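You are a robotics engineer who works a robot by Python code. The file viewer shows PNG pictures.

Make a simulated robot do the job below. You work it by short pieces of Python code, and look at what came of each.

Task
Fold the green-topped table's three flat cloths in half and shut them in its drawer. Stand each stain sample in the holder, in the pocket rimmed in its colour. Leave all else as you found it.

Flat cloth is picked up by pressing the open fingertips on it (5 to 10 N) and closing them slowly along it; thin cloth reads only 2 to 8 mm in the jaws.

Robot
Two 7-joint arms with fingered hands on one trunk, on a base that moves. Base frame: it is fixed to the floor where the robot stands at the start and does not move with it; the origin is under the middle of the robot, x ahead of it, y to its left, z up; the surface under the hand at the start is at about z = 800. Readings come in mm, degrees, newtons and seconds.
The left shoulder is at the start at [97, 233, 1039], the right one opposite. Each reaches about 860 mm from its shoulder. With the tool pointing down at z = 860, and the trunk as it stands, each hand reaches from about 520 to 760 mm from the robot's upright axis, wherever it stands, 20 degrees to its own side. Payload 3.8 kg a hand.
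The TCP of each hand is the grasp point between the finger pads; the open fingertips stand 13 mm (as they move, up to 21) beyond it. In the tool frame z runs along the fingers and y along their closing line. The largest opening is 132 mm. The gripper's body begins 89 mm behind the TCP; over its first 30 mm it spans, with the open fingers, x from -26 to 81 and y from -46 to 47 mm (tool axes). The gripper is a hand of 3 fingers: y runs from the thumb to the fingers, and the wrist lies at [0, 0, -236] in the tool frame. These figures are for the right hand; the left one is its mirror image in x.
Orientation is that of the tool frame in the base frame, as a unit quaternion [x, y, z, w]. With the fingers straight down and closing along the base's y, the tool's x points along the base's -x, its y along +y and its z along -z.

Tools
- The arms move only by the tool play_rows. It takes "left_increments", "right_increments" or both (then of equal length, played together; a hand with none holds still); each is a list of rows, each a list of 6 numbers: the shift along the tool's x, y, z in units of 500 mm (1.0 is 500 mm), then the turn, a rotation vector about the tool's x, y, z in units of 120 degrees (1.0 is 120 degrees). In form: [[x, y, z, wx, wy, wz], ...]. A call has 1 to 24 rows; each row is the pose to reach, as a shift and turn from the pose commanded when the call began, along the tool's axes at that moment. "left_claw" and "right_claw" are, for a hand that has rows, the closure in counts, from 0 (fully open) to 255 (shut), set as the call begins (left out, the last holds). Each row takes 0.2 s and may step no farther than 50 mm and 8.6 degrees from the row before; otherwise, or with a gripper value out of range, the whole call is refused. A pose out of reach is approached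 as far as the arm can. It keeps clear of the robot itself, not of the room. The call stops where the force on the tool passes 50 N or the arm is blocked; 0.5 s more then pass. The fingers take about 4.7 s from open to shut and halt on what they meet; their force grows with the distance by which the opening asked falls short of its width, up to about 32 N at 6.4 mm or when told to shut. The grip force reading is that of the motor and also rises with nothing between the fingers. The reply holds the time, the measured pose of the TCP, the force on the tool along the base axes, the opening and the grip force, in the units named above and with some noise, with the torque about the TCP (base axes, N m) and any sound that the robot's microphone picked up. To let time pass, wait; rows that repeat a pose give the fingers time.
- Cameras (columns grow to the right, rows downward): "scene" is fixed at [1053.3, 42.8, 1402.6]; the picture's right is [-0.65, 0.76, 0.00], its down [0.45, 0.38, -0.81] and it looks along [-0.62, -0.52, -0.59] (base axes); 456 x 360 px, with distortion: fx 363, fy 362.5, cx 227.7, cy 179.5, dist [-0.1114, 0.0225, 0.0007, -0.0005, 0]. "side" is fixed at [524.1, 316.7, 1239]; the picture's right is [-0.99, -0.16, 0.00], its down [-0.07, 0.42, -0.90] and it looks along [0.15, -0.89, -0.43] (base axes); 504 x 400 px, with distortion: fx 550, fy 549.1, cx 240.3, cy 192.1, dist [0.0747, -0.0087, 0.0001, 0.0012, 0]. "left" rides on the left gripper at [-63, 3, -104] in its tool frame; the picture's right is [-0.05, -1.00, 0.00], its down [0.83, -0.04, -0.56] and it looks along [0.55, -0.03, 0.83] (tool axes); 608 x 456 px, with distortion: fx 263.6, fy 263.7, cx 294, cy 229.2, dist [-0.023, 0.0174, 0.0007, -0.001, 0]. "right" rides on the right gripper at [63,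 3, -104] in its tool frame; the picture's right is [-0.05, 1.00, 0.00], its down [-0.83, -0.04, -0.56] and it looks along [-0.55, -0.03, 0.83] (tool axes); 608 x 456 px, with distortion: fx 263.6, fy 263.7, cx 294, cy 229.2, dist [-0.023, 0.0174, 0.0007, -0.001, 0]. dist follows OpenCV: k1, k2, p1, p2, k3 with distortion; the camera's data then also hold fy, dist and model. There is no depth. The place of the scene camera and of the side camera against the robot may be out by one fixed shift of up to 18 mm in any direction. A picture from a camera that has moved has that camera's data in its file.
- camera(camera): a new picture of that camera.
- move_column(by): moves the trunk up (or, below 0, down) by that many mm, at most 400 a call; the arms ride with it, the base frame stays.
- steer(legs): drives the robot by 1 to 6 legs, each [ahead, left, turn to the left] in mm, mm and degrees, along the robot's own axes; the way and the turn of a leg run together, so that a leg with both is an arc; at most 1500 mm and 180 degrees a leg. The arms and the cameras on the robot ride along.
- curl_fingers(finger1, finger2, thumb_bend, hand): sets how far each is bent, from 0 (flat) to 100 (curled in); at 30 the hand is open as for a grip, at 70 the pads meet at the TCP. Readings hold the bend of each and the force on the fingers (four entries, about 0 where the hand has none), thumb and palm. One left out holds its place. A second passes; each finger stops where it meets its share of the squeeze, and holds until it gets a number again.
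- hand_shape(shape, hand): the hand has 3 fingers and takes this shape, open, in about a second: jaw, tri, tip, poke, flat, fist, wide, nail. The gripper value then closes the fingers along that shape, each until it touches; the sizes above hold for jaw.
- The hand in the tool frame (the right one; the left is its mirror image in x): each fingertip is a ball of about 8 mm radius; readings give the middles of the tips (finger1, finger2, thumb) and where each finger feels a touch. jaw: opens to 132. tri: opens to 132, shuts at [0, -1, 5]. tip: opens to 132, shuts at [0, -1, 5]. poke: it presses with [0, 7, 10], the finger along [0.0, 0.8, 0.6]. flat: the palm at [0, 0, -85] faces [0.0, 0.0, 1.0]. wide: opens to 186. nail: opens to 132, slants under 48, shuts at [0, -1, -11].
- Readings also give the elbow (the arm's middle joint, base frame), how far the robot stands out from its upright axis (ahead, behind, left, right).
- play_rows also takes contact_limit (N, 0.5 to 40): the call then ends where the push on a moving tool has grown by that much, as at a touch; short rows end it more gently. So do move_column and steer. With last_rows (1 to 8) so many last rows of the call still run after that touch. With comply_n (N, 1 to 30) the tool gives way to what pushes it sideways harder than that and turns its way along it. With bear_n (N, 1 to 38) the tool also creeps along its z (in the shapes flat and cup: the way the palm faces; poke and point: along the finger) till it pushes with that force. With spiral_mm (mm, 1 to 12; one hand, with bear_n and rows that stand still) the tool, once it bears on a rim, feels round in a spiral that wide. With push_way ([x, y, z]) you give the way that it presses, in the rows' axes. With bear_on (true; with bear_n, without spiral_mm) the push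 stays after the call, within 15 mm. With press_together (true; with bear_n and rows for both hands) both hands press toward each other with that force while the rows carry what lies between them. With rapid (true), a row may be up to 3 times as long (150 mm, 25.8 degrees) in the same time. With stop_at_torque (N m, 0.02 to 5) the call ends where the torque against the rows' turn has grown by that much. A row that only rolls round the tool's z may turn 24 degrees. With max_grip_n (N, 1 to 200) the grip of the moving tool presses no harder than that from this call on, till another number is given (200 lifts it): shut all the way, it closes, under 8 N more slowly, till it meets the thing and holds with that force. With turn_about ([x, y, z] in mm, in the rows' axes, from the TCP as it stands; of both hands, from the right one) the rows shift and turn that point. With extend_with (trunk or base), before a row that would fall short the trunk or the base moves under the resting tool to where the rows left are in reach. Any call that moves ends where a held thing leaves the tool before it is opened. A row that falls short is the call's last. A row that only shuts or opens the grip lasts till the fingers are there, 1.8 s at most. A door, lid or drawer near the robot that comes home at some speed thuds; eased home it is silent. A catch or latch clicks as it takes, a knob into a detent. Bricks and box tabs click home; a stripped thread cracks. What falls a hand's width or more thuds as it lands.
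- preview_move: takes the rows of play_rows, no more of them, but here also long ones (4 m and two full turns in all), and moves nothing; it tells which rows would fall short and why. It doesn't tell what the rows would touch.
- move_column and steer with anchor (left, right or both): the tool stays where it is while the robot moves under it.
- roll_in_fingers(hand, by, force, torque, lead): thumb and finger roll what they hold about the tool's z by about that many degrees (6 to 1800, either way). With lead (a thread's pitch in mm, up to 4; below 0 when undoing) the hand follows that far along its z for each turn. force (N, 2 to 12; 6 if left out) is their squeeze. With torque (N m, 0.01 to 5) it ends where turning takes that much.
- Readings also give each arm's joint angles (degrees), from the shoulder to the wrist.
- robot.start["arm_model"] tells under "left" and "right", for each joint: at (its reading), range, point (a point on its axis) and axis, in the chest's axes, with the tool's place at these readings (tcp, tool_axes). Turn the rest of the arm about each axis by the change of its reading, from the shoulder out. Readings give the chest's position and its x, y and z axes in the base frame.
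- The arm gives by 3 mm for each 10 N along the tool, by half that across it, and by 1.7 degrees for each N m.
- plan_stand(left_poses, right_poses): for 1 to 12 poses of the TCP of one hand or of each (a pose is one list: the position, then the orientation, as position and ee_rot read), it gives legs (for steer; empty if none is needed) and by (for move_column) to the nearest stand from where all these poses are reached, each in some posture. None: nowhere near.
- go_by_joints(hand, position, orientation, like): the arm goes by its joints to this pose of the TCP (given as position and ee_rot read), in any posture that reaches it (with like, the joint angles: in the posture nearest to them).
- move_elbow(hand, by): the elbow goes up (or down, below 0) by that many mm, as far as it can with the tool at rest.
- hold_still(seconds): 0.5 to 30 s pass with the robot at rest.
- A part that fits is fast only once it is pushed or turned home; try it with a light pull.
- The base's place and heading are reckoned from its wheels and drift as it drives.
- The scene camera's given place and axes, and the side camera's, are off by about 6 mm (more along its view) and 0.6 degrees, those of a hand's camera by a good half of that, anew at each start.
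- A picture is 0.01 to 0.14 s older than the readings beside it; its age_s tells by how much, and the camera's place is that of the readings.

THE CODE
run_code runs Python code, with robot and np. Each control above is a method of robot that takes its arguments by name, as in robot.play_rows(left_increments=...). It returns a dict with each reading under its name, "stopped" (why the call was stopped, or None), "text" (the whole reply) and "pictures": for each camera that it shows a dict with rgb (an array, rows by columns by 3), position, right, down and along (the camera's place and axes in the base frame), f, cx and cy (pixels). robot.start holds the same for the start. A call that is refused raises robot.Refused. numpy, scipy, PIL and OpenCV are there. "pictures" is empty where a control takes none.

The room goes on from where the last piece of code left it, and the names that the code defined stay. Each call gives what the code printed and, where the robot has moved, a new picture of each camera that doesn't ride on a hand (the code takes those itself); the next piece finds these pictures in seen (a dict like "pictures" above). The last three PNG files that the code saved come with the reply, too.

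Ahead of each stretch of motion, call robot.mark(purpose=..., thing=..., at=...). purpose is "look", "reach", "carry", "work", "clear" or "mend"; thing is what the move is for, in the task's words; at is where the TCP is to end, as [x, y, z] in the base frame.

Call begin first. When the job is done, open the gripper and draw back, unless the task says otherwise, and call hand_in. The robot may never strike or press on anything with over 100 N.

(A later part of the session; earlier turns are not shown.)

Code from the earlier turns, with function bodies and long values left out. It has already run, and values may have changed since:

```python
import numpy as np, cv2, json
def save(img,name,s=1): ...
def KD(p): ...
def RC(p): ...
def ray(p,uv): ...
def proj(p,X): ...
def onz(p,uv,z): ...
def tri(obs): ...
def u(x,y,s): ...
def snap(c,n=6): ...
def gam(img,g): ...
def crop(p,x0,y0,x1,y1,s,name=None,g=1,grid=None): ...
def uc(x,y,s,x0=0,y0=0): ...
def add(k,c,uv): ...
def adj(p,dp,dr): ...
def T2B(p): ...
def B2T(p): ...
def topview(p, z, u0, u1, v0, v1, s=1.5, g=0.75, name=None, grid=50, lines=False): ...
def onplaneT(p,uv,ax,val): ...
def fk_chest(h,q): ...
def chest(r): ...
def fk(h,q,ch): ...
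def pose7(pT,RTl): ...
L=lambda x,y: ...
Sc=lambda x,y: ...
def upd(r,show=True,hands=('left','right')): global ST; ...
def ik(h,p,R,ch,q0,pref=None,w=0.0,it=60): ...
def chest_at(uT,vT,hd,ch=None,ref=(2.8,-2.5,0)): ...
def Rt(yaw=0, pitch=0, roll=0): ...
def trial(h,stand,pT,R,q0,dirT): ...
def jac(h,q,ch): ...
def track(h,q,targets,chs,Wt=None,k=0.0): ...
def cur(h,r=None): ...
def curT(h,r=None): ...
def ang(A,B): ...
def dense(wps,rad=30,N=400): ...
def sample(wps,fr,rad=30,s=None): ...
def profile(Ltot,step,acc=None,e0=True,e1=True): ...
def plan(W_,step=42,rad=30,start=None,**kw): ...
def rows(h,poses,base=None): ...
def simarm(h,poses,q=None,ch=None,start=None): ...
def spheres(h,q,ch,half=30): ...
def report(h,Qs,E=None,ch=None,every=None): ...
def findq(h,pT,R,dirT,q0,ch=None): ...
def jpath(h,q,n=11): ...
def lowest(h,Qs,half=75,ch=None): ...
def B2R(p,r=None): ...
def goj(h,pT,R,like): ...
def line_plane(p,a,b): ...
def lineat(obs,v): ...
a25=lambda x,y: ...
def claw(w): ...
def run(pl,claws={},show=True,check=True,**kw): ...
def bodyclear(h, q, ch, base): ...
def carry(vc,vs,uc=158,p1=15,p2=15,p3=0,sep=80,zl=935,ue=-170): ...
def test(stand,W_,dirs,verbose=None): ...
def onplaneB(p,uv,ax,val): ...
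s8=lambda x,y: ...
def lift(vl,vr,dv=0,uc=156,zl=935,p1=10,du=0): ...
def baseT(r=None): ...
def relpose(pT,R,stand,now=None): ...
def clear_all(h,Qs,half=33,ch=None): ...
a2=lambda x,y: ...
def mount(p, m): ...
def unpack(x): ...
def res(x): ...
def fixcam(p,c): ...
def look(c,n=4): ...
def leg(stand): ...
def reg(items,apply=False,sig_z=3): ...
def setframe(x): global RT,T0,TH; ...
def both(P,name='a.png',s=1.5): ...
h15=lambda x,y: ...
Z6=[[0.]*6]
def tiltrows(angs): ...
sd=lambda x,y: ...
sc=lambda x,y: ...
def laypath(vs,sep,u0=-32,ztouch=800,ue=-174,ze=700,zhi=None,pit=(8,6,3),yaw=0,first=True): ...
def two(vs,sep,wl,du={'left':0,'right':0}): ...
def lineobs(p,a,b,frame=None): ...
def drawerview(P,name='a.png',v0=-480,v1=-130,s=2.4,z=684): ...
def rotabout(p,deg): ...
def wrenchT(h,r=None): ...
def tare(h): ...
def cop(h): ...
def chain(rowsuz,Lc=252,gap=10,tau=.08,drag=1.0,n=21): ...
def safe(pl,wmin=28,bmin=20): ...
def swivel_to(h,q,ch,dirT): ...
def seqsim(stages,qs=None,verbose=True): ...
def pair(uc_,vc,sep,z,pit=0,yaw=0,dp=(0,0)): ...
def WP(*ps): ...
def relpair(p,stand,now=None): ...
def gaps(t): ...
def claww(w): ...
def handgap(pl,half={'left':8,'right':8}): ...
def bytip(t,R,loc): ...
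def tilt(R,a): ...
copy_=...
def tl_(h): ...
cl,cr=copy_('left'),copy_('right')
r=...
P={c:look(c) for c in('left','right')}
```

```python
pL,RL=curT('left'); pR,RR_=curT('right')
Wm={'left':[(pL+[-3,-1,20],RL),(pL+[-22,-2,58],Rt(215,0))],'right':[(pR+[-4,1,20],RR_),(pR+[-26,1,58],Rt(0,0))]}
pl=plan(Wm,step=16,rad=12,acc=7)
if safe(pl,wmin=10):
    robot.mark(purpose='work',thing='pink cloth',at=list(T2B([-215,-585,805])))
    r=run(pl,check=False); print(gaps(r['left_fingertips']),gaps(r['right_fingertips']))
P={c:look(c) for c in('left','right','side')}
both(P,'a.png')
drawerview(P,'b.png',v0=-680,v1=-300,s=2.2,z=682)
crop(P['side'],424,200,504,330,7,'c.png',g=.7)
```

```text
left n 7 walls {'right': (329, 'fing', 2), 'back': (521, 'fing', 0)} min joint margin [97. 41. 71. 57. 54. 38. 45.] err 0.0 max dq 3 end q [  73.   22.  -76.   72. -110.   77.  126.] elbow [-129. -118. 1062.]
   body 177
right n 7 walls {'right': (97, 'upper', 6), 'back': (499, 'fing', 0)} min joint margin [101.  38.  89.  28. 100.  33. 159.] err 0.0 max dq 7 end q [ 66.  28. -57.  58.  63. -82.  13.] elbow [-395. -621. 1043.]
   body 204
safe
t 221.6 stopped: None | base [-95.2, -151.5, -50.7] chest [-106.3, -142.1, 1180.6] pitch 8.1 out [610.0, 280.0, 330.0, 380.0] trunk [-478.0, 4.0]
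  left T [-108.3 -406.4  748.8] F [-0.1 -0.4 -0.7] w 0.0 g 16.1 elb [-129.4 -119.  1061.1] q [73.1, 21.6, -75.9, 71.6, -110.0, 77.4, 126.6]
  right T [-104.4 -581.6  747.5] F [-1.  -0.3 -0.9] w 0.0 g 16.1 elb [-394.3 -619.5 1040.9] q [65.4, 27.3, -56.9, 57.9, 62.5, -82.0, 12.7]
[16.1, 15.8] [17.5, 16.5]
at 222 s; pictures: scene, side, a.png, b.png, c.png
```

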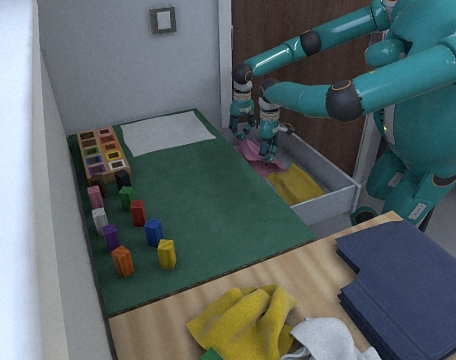

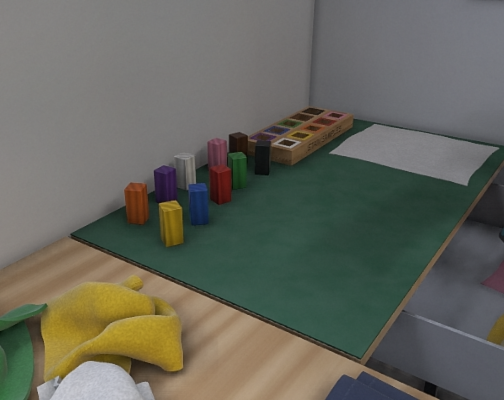

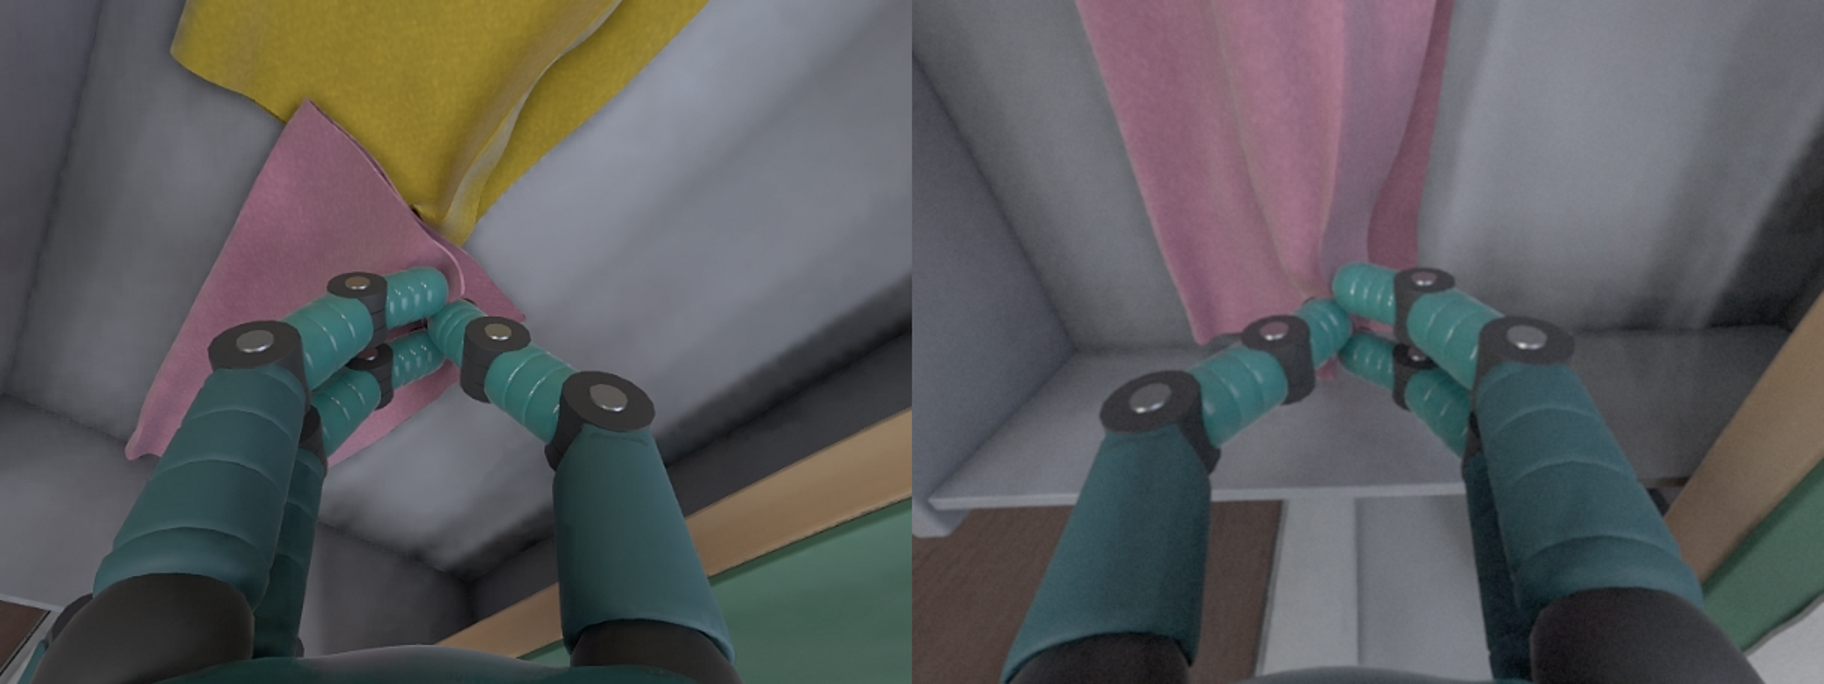

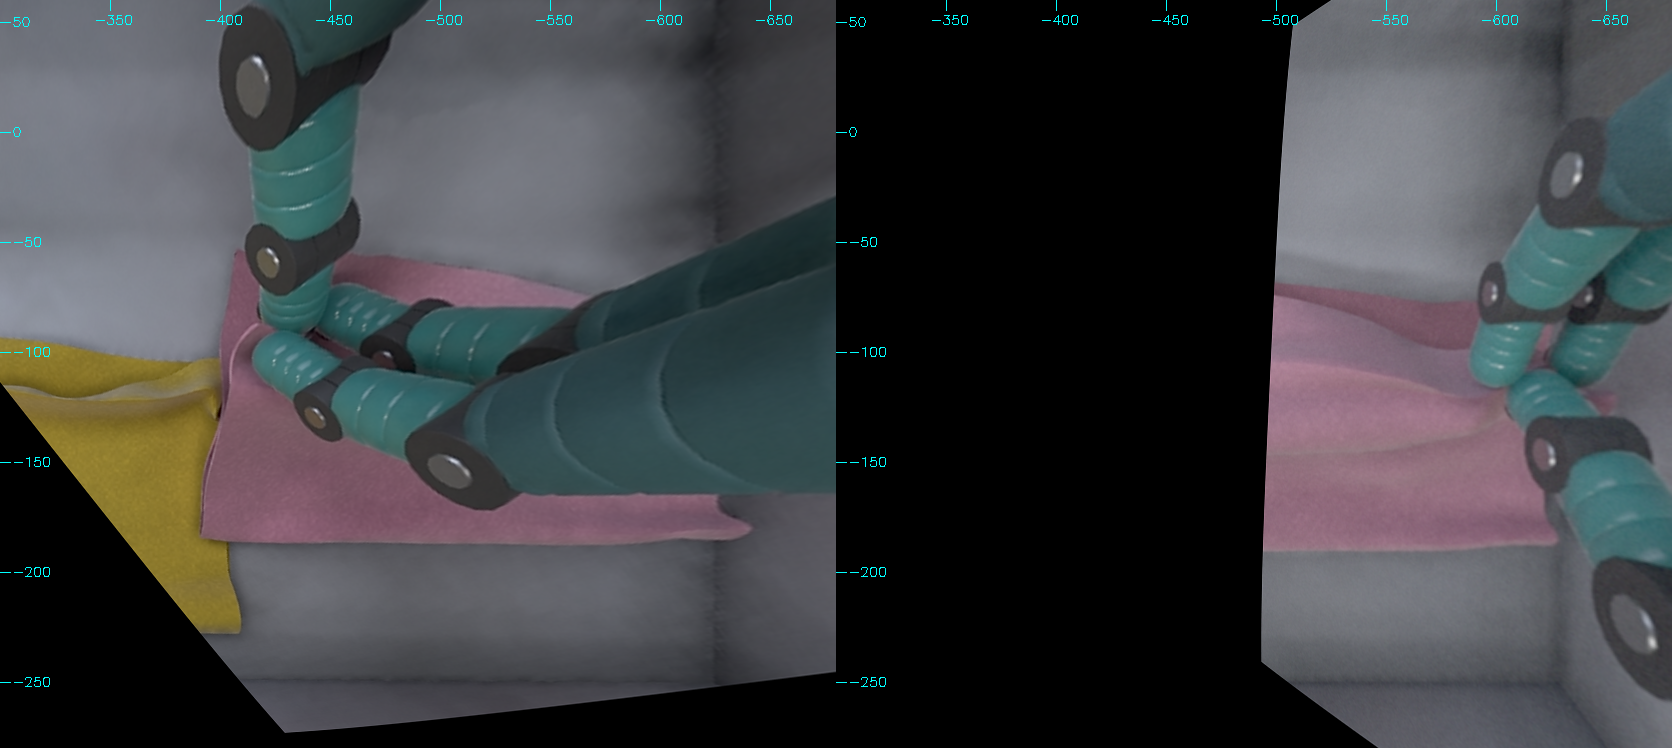

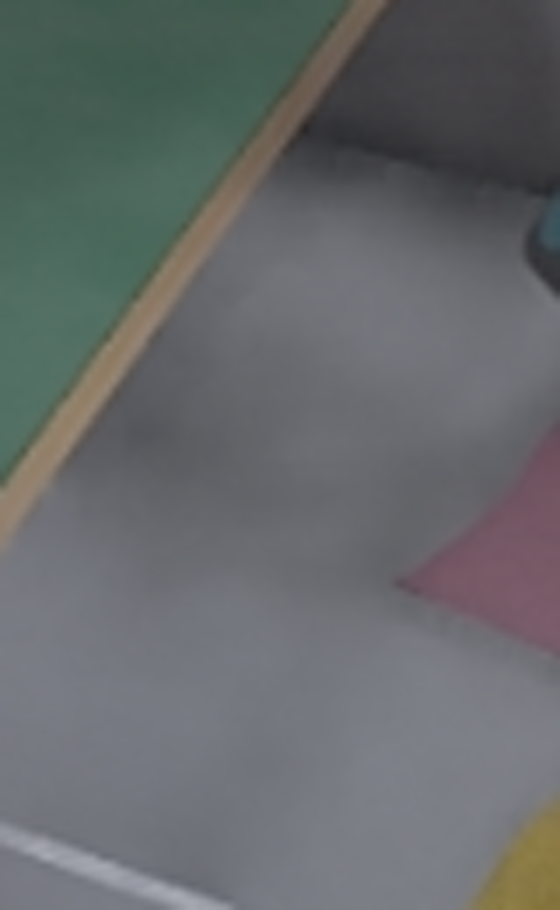

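```python
Wm={'left':[([-150,-403,785],Rt(210,0)),([-188,-403,802],Rt(207,0)),([-204,-403,790],Rt(207,-3)),([-165,-409,785],Rt(207,0)),([-120,-415,748],Rt(207,0)),([-91,-419,714],Rt(207,0)),([-88,-419,703],Rt(207,0))],
    'right':[([-150,-580,792],Rt(0,0)),([-195,-580,806],Rt(-2,-3)),([-229,-580,785],Rt(-3,-8)),([-192,-587,779],Rt(-2,-3)),([-150,-594,746],Rt(0,0)),([-122,-598,714],Rt(2,0)),([-119,-598,703],Rt(2,0))]}
pl=plan(Wm,step=17,rad=7); print(len(pl['left']),[round(float(np.linalg.norm(a[0]-b[0]))) for a,b in zip(pl['left'],pl['right'])],handgap(pl))
print([x[0].round().tolist() for x in pl['right']])
ok=safe(pl,wmin=0)
Qs,E=simarm('right',pl['right']); report('right',Qs,E,every=3)
```

```text
20 [175, 176, 176, 177, 177, 177, 177, 177, 178, 179, 179, 180, 180, 181, 181, 182, 182, 182, 182, 182] (53, 'hand', 'cam', 0)
[[-109.0, -581.0, 752.0], [-120.0, -581.0, 763.0], [-132.0, -581.0, 774.0], [-144.0, -580.0, 786.0], [-157.0, -580.0, 794.0], [-173.0, -580.0, 799.0], [-189.0, -580.0, 804.0], [-204.0, -580.0, 801.0], [-218.0, -580.0, 792.0], [-225.0, -581.0, 785.0], [-210.0, -584.0, 782.0], [-195.0, -586.0, 779.0], [-182.0, -589.0, 771.0], [-170.0, -591.0, 762.0], [-158.0, -593.0, 753.0], [-147.0, -594.0, 743.0], [-137.0, -596.0, 731.0], [-126.0, -597.0, 719.0], [-120.0, -598.0, 708.0], [-119.0, -598.0, 703.0]]
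left n 20 walls {'right': (324, 'fing', 19), 'back': (514, 'fing', 19)} min joint margin [94. 38. 69. 53. 54. 31. 37.] err 0.0 max dq 5 end q [  72.   15.  -78.   56. -109.   71.  110.] elbow [-151. -146. 1044.]
   body 158
right n 20 walls {'right': (31, 'upper', 8), 'back': (530, 'fing', 0)} min joint margin [105.  50.  89.  52.  97.  20. 143.] err 0.0 max dq 6 end q [ 62.  27. -58.  54.  62. -76.   7.] elbow [-406. -618. 1023.]
   body 222
safe
right n 20 walls {'right': (31, 'upper', 8), 'back': (530, 'fing', 0)} min joint margin [105.  50.  89.  52.  97.  20. 143.] err 0.0 max dq 6 end q [ 62.  27. -58.  54.  62. -76.   7.] elbow [-406. -618. 1023.]
     0 [-109. -581.  752.] [ 65.  29. -57.  61.  63. -83.  14.] elb [-399. -626. 1041.]
     3 [-144. -580.  786.] [ 62.  36. -55.  77.  64. -88.  21.] elb [-431. -660. 1046.]
     6 [-189. -580.  804.] [ 59.  42. -54.  89.  66. -93.  27.] elb [-459. -683. 1050.]
     9 [-225. -581.  785.] [ 57.  44. -55.  91.  67. -95.  29.] elb [-473. -687. 1041.]
     12 [-182. -589.  771.] [ 58.  40. -55.  83.  64. -89.  24.] elb [-457. -675. 1038.]
     15 [-147. -594.  743.] [ 60.  35. -56.  71.  62. -83.  17.] elb [-436. -654. 1031.]
     18 [-120. -598.  708.] [ 62.  28. -58.  55.  62. -77.   8.] elb [-408. -622. 1024.]
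at 222 s; pictures: scene, side
```

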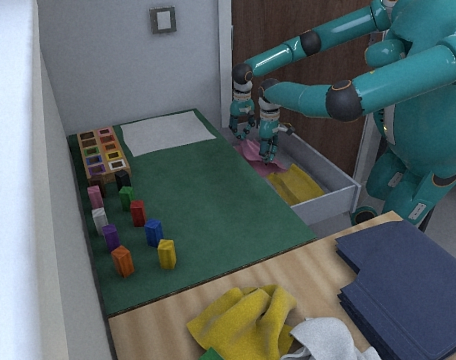

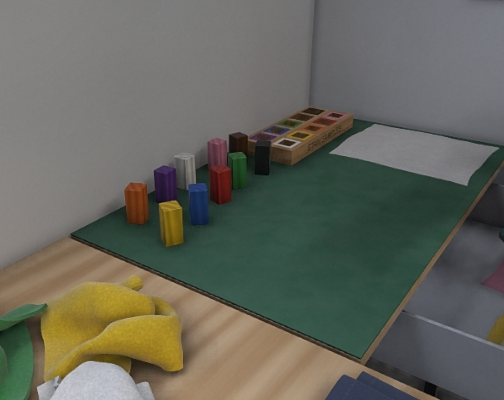

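```python
pl=plan({h:Wm[h][:3] for h in Wm},step=18,rad=9)
r=run(pl,check=False); print(gaps(r['left_fingertips']),gaps(r['right_fingertips']))
P={c:look(c) for c in('left','right','side')}
both(P,'a.png')
drawerview(P,'b.png',v0=-680,v1=-300,s=2.2,z=682)
```

```text
t 224.2 stopped: None | base [-95.2, -151.5, -50.7] chest [-106.1, -142.1, 1180.5] pitch 8.1 out [520.0, 280.0, 330.0, 480.0] trunk [-478.0, 4.0]
  left T [-204.5 -403.   789.1] F [-0.  -0.2 -1.1] w 0.0 g 16.2 elb [-125.1 -113.7 1066.9] q [73.7, 23.0, -75.8, 91.0, -109.1, 83.0, 135.2]
  right T [-229.5 -578.9  783.7] F [-0.7 -0.1 -0.9] w 0.0 g 16.0 elb [-475.7 -689.  1042. ] q [56.7, 44.2, -55.4, 91.6, 67.6, -94.7, 29.8]
[16.1, 15.8] [17.5, 16.5]
at 225 s; pictures: scene, side, a.png, b.png
```

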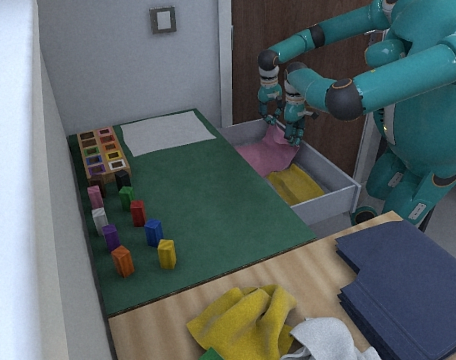

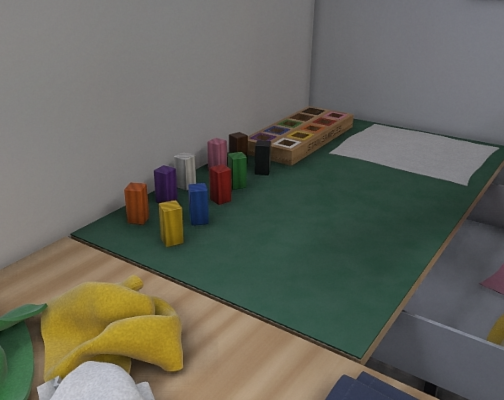

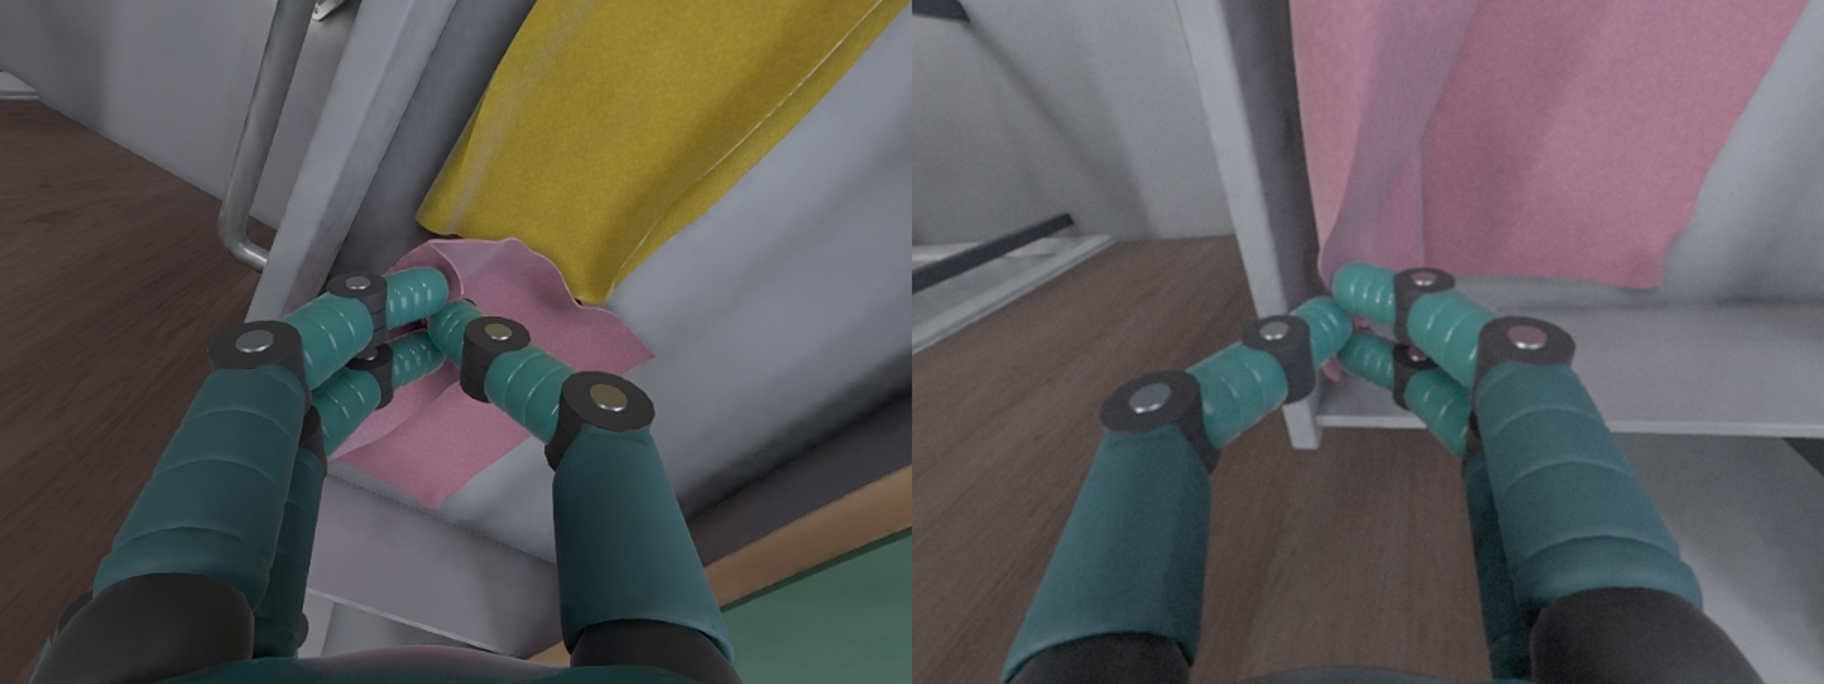

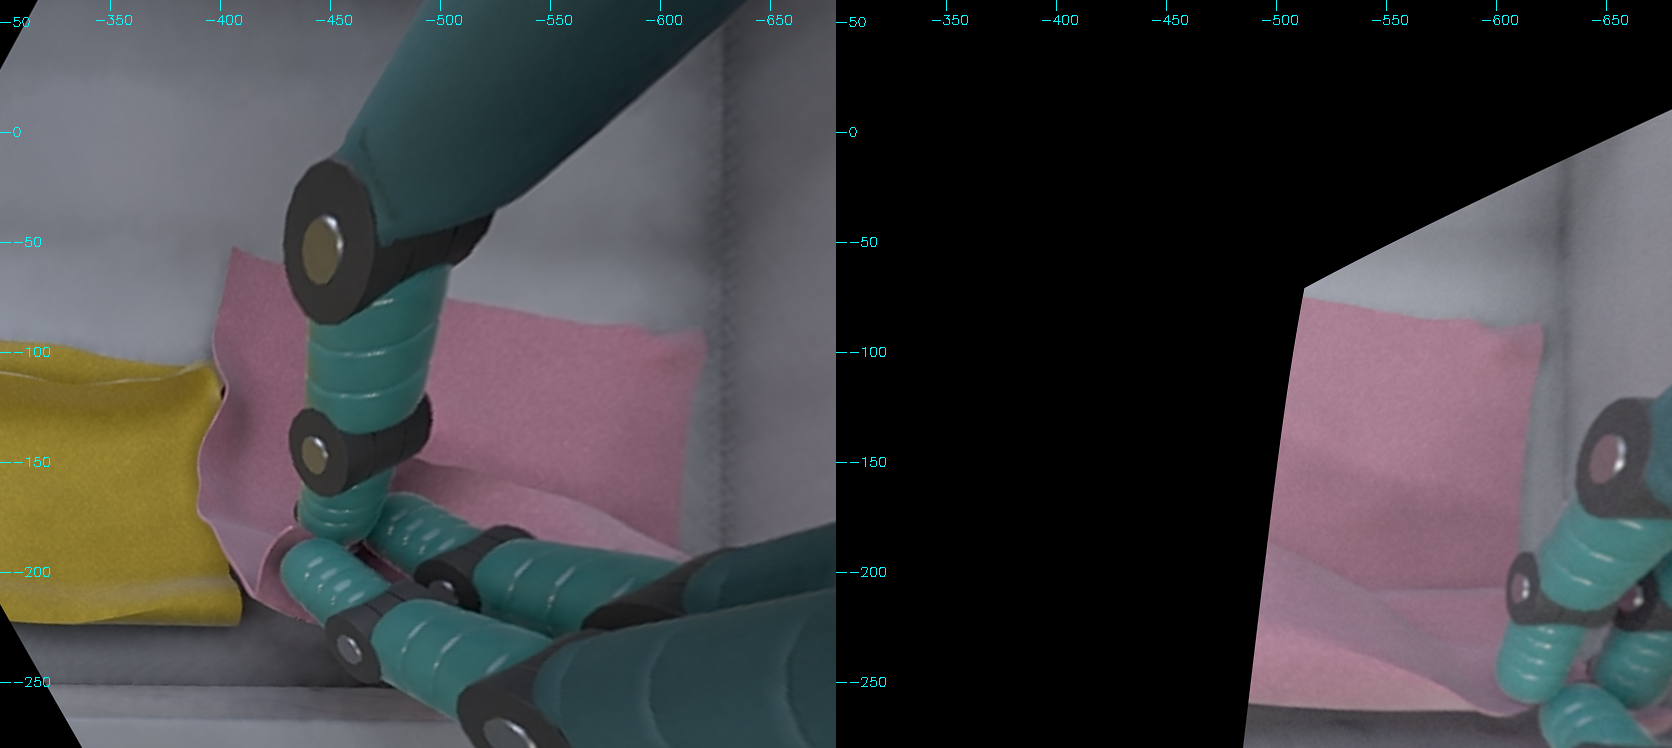

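```python
Wm={'left':[([-165,-407,784],Rt(206,0)),([-120,-412,748],Rt(205,0)),([-89,-416,714],Rt(205,0)),([-86,-416,702],Rt(205,0))],
    'right':[([-196,-584,776],Rt(-4,-3)),([-155,-590,744],Rt(-4,0)),([-126,-594,714],Rt(-4,0)),([-123,-594,702],Rt(-4,0))]}
pl=plan(Wm,step=17,rad=8); print(len(pl['left']),[round(float(np.linalg.norm(a[0]-b[0]))) for a,b in zip(pl['left'],pl['right'])])
if safe(pl,wmin=0):
    robot.mark(purpose='work',thing='pink cloth',at=list(T2B([-123,-594,702])))
    r=run(pl,check=False); print(gaps(r['left_fingertips']),gaps(r['right_fingertips']))
P={c:look(c) for c in('left','right','side')}
both(P,'a.png')
drawerview(P,'b.png',v0=-680,v1=-300,s=2.2,z=682)
```

```text
11 [178, 179, 180, 180, 181, 181, 181, 182, 182, 182, 182]
left n 11 walls {'right': (328, 'fing', 10), 'back': (512, 'fing', 10)} min joint margin [95. 38. 69. 54. 54. 32. 38.] err 0.0 max dq 5 end q [  72.   15.  -78.   56. -109.   71.  108.] elbow [-150. -143. 1043.]
   body 159
right n 11 walls {'right': (30, 'upper', 0), 'back': (543, 'fing', 10)} min joint margin [109.  51.  89.  53.  97.  21. 142.] err 0.0 max dq 6 end q [ 61.  28. -58.  56.  61. -77.  14.] elbow [-409. -621. 1020.]
   body 221
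safe
t 227.2 stopped: None | base [-95.2, -151.5, -50.7] chest [-106.3, -142.1, 1180.6] pitch 8.1 out [590.0, 280.0, 310.0, 390.0] trunk [-478.0, 4.0]
  left T [ -86.1 -416.1  702.1] F [-0.4 -2.  -0.5] w 0.0 g 15.4 elb [-149.2 -142.6 1043. ] q [71.6, 15.5, -77.5, 56.0, -109.5, 71.2, 107.2]
  right T [-123.2 -593.9  702.3] F [-0.4  1.5 -0.3] w 0.0 g 16.2 elb [-409.5 -620.  1019.1] q [61.0, 27.3, -57.0, 55.7, 60.8, -77.2, 14.0]
[15.1, 15.7] [17.5, 16.5]
at 227 s; pictures: scene, side, a.png, b.png
```

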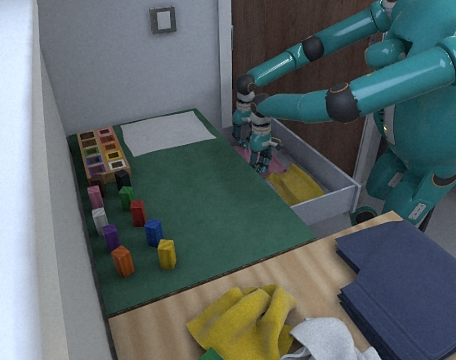

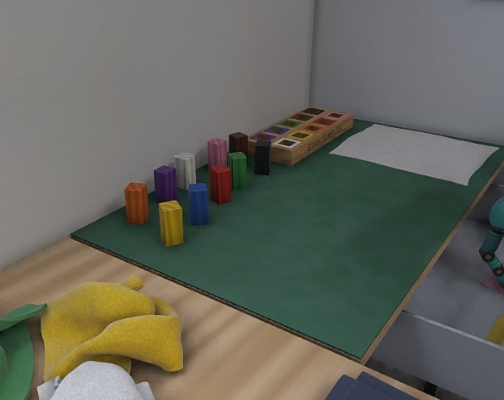

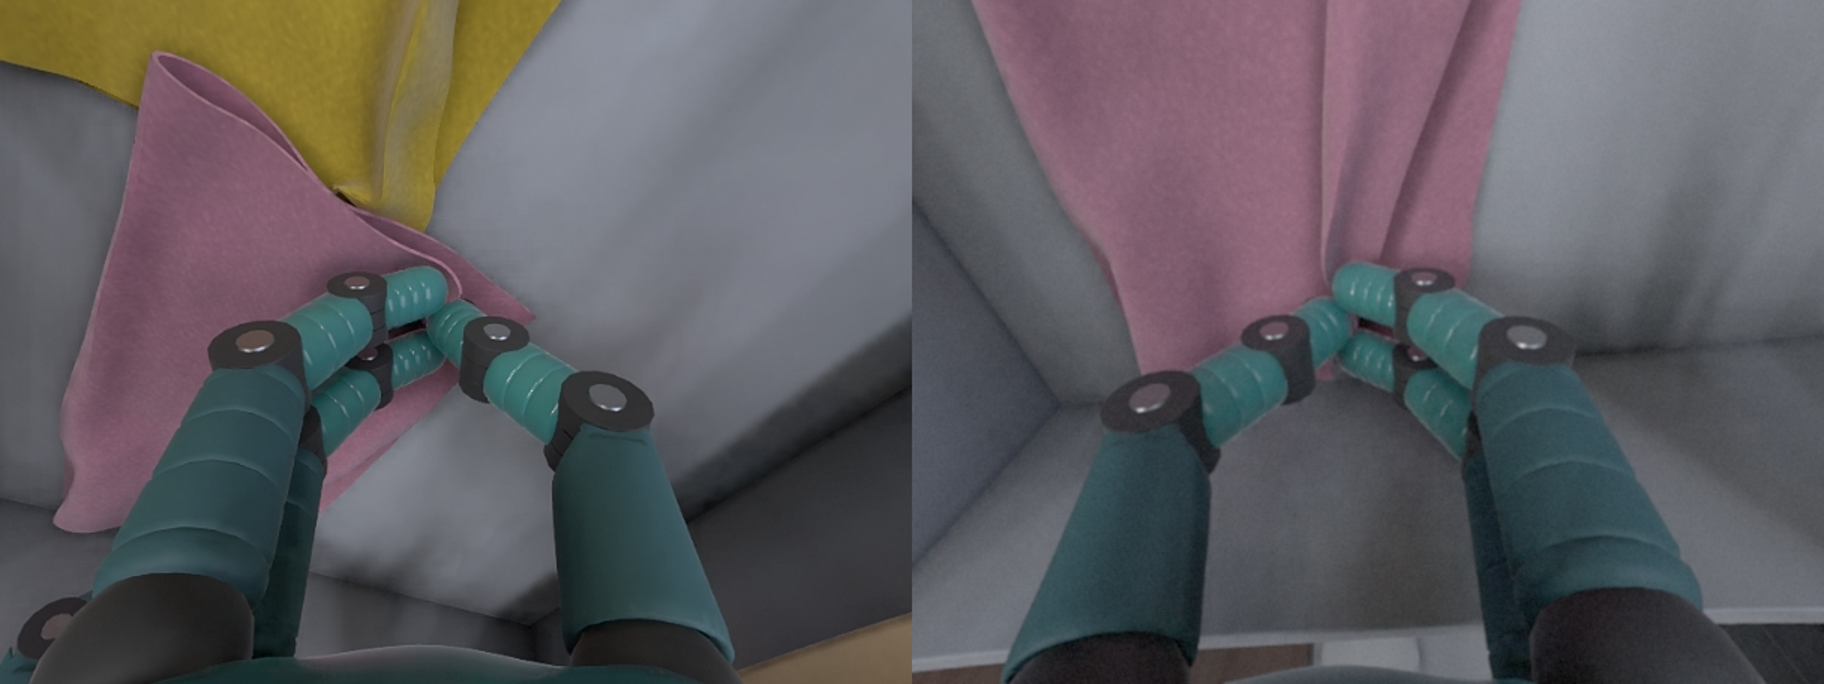

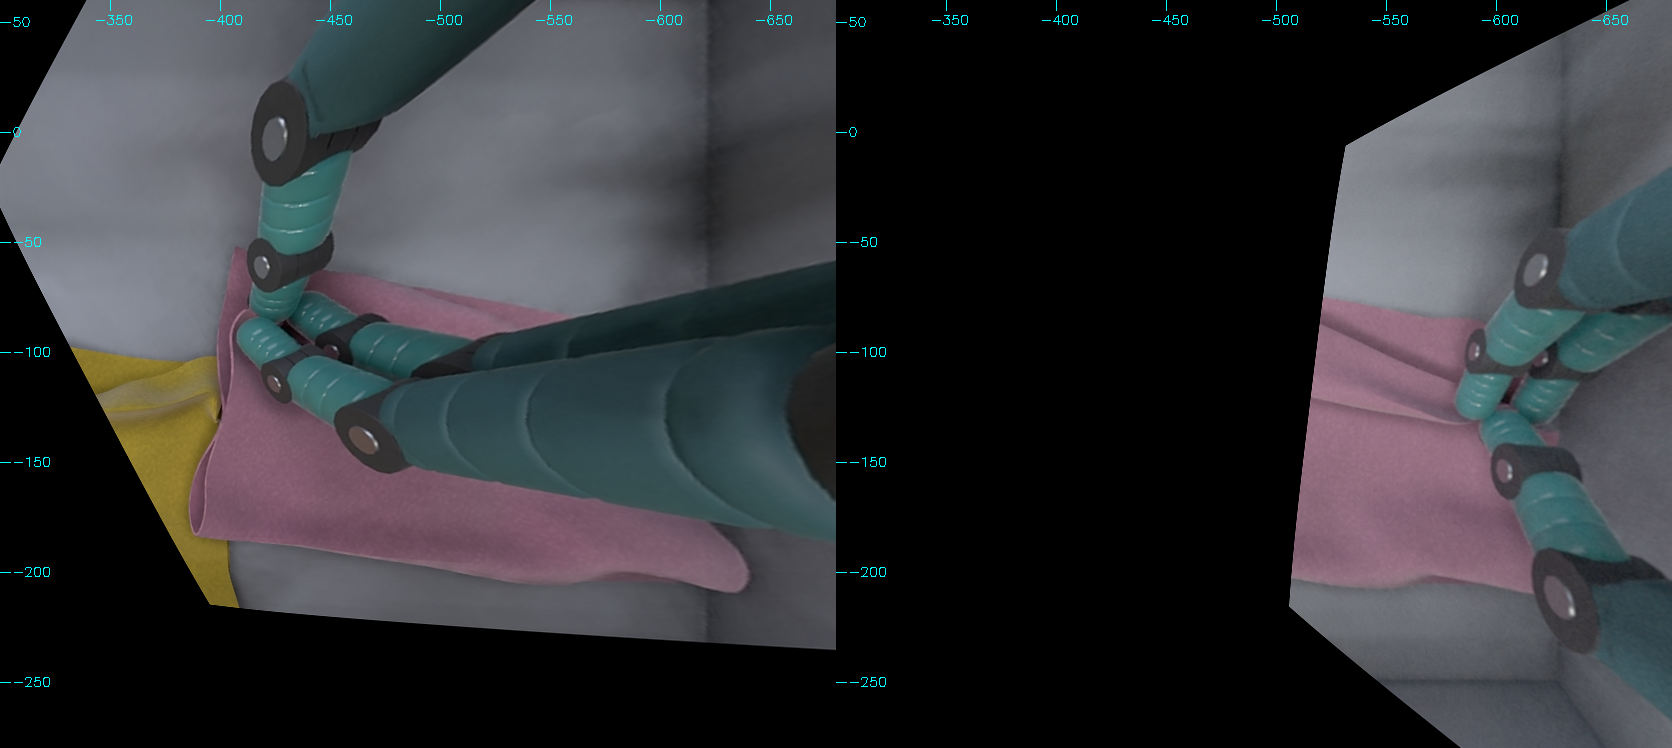

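```python
pL,RL=curT('left'); pR,RR_=curT('right')
robot.mark(purpose='clear',thing='pink cloth',at=list(T2B([-120,-585,790])))
a={'left':[(np.array([-85,-418,699.]),RL),(np.array([-84,-418,697.5]),RL),(np.array([-83,-418,697.]),RL),(np.array([-82,-418,697.]),RL),(np.array([-81,-418,697.]),RL)],
   'right':[(np.array([-122,-593,699.]),RR_),(np.array([-120,-593,697.5]),RR_),(np.array([-118,-593,697.]),RR_),(np.array([-116,-593,697.]),RR_),(np.array([-115,-593,697.]),RR_)]}
r=run(a,{'left':28,'right':28},check=False)
Wm={'left':[([-82,-418,730],RL),([-105,-410,790],Rt(190,0))],'right':[([-116,-592,730],RR_),([-125,-575,790],Rt(0,0))]}
pl=plan(Wm,step=26,rad=12,acc=10)
if safe(pl,wmin=10): r=run(pl,check=False)
P={c:look(c) for c in('left','right','scene')}
both(P,'a.png')
drawerview(P,'b.png',v0=-680,v1=-300,s=2.2,z=683)
```

```text
t 228.9 stopped: None | base [-95.2, -151.5, -50.7] chest [-106.3, -142.2, 1180.5] pitch 8.1 out [610.0, 280.0, 310.0, 380.0] trunk [-478.0, 4.0]
  left T [ -80.9 -418.1  696.7] F [-0.1  0.  -0.9] w 28.5 g 0.0 elb [-153.5 -148.  1041.1] q [71.6, 14.3, -77.4, 52.9, -109.2, 70.5, 105.4]
  right T [-115.  -593.2  696.3] F [-0.9 -0.1 -0.7] w 28.1 g 0.2 elb [-400.2 -609.1 1018.9] q [62.0, 24.9, -57.0, 50.9, 60.8, -76.0, 12.1]
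left n 7 walls {'right': (326, 'fing', 0), 'back': (507, 'fing', 0)} min joint margin [93. 38. 70. 53. 55. 35. 64.] err 0.0 max dq 5 end q [  77.   24.  -76.   75. -106.   80.  103.] elbow [-118. -118. 1088.]
   body 173
right n 7 walls {'right': (70, 'upper', 6), 'back': (535, 'fing', 0)} min joint margin [106.  49.  90.  51. 100.  27. 153.] err 0.0 max dq 5 end q [ 64.  33. -55.  72.  64. -88.  19.] elbow [-414. -648. 1050.]
   body 219
safe
t 230.7 stopped: None | base [-95.2, -151.5, -50.7] chest [-106.2, -142.1, 1180.6] pitch 8.1 out [600.0, 280.0, 330.0, 420.0] trunk [-478.0, 4.0]
  left T [-104.4 -409.8  790.4] F [ 0.  -0.1 -0.9] w 28.9 g 0.2 elb [-117.7 -118.  1088. ] q [77.4, 24.0, -75.9, 75.1, -105.9, 79.8, 103.4]
  right T [-124.6 -574.9  789.8] F [-0.5 -0.6 -1. ] w 28.1 g 0.1 elb [-414.2 -648.4 1051.2] q [64.7, 33.8, -55.6, 72.4, 64.1, -87.4, 19.5]
at 231 s; pictures: scene, side, a.png, b.png
```

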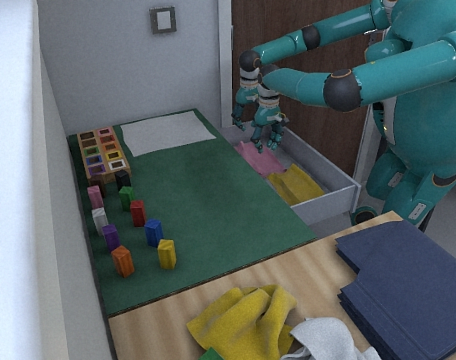

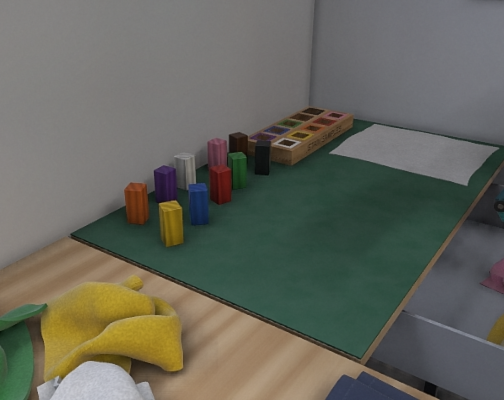

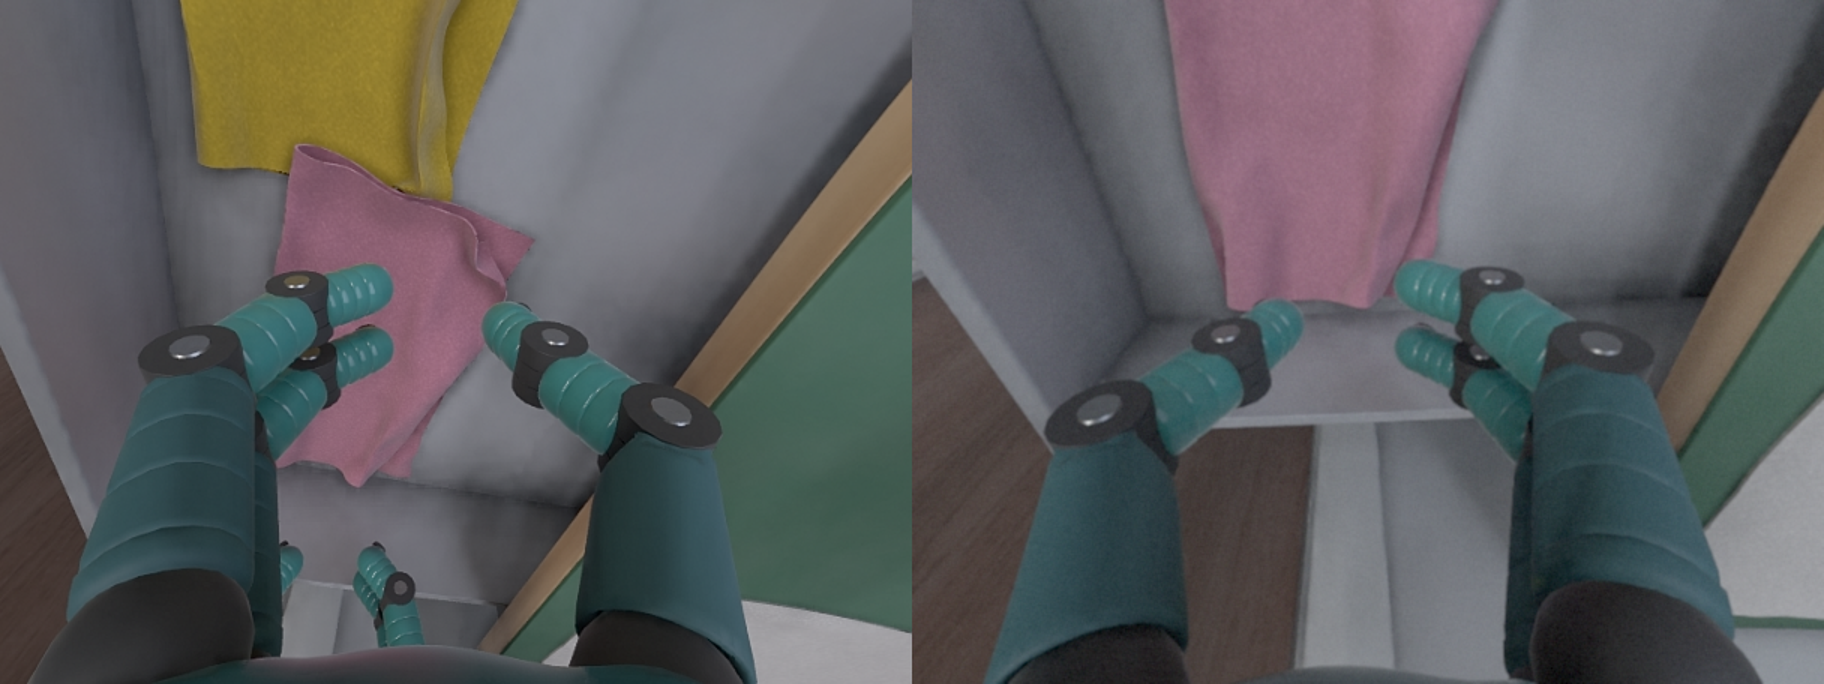

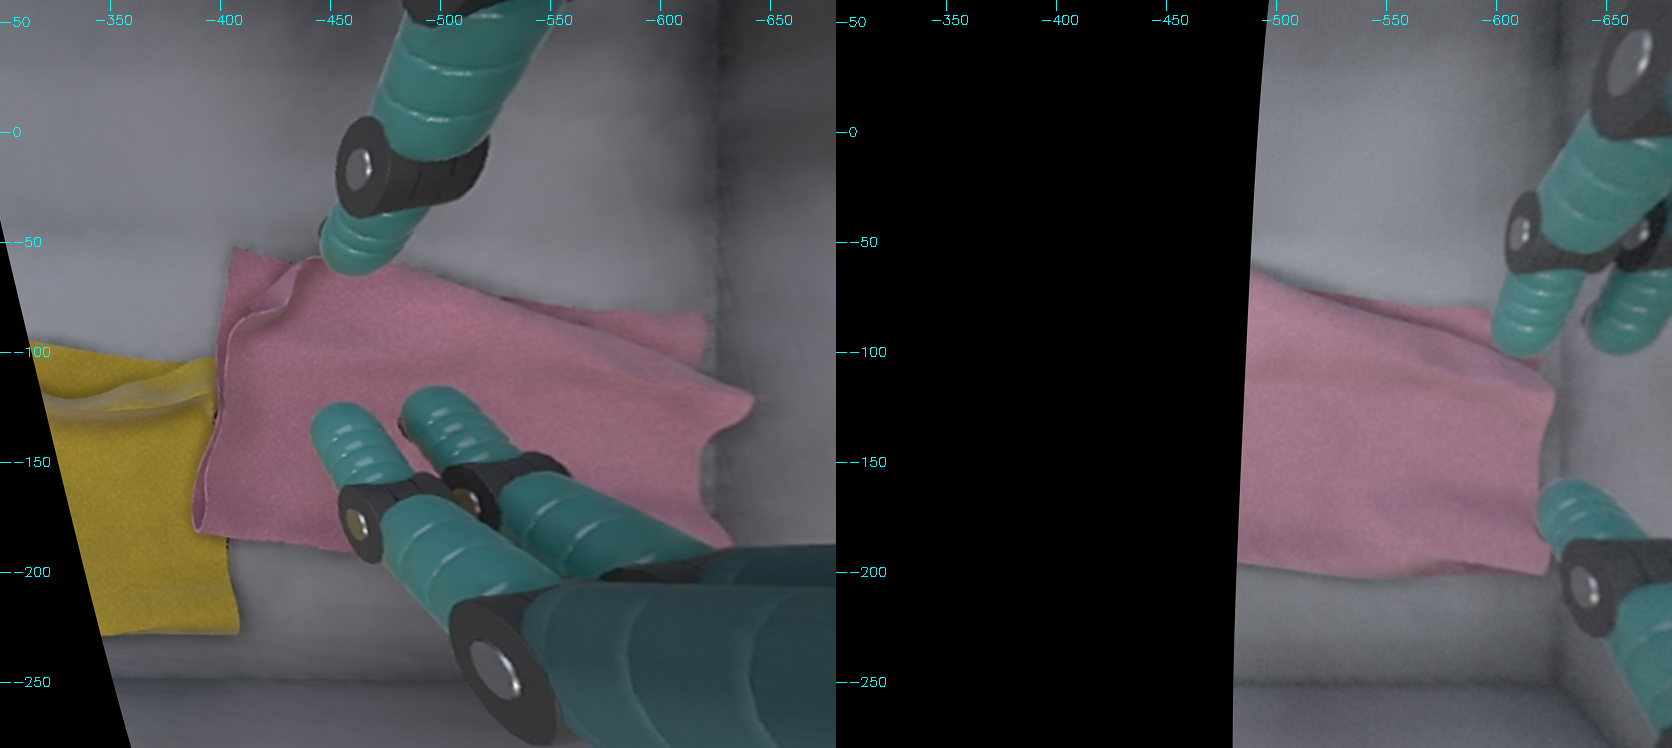

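```python
P={c:look(c,8) for c in('left','right')}; P['side']=look('side',8); P['scene']=look('scene',8)
a=crop(P['left'],270,110,380,220,8,g=.65,grid=20); b=crop(P['left'],200,250,310,360,8,g=.65,grid=20)
save(np.hstack([a,b]),'a.png')
save(np.hstack([crop(P['side'],460,240,504,310,12,g=.6),crop(P['scene'],228,132,298,202,12,g=.6)]),'b.png')
crop(P['right'],260,130,380,230,8,'c.png',g=.55,grid=20)
```

```text
at 231 s; pictures: a.png, b.png, c.png
```

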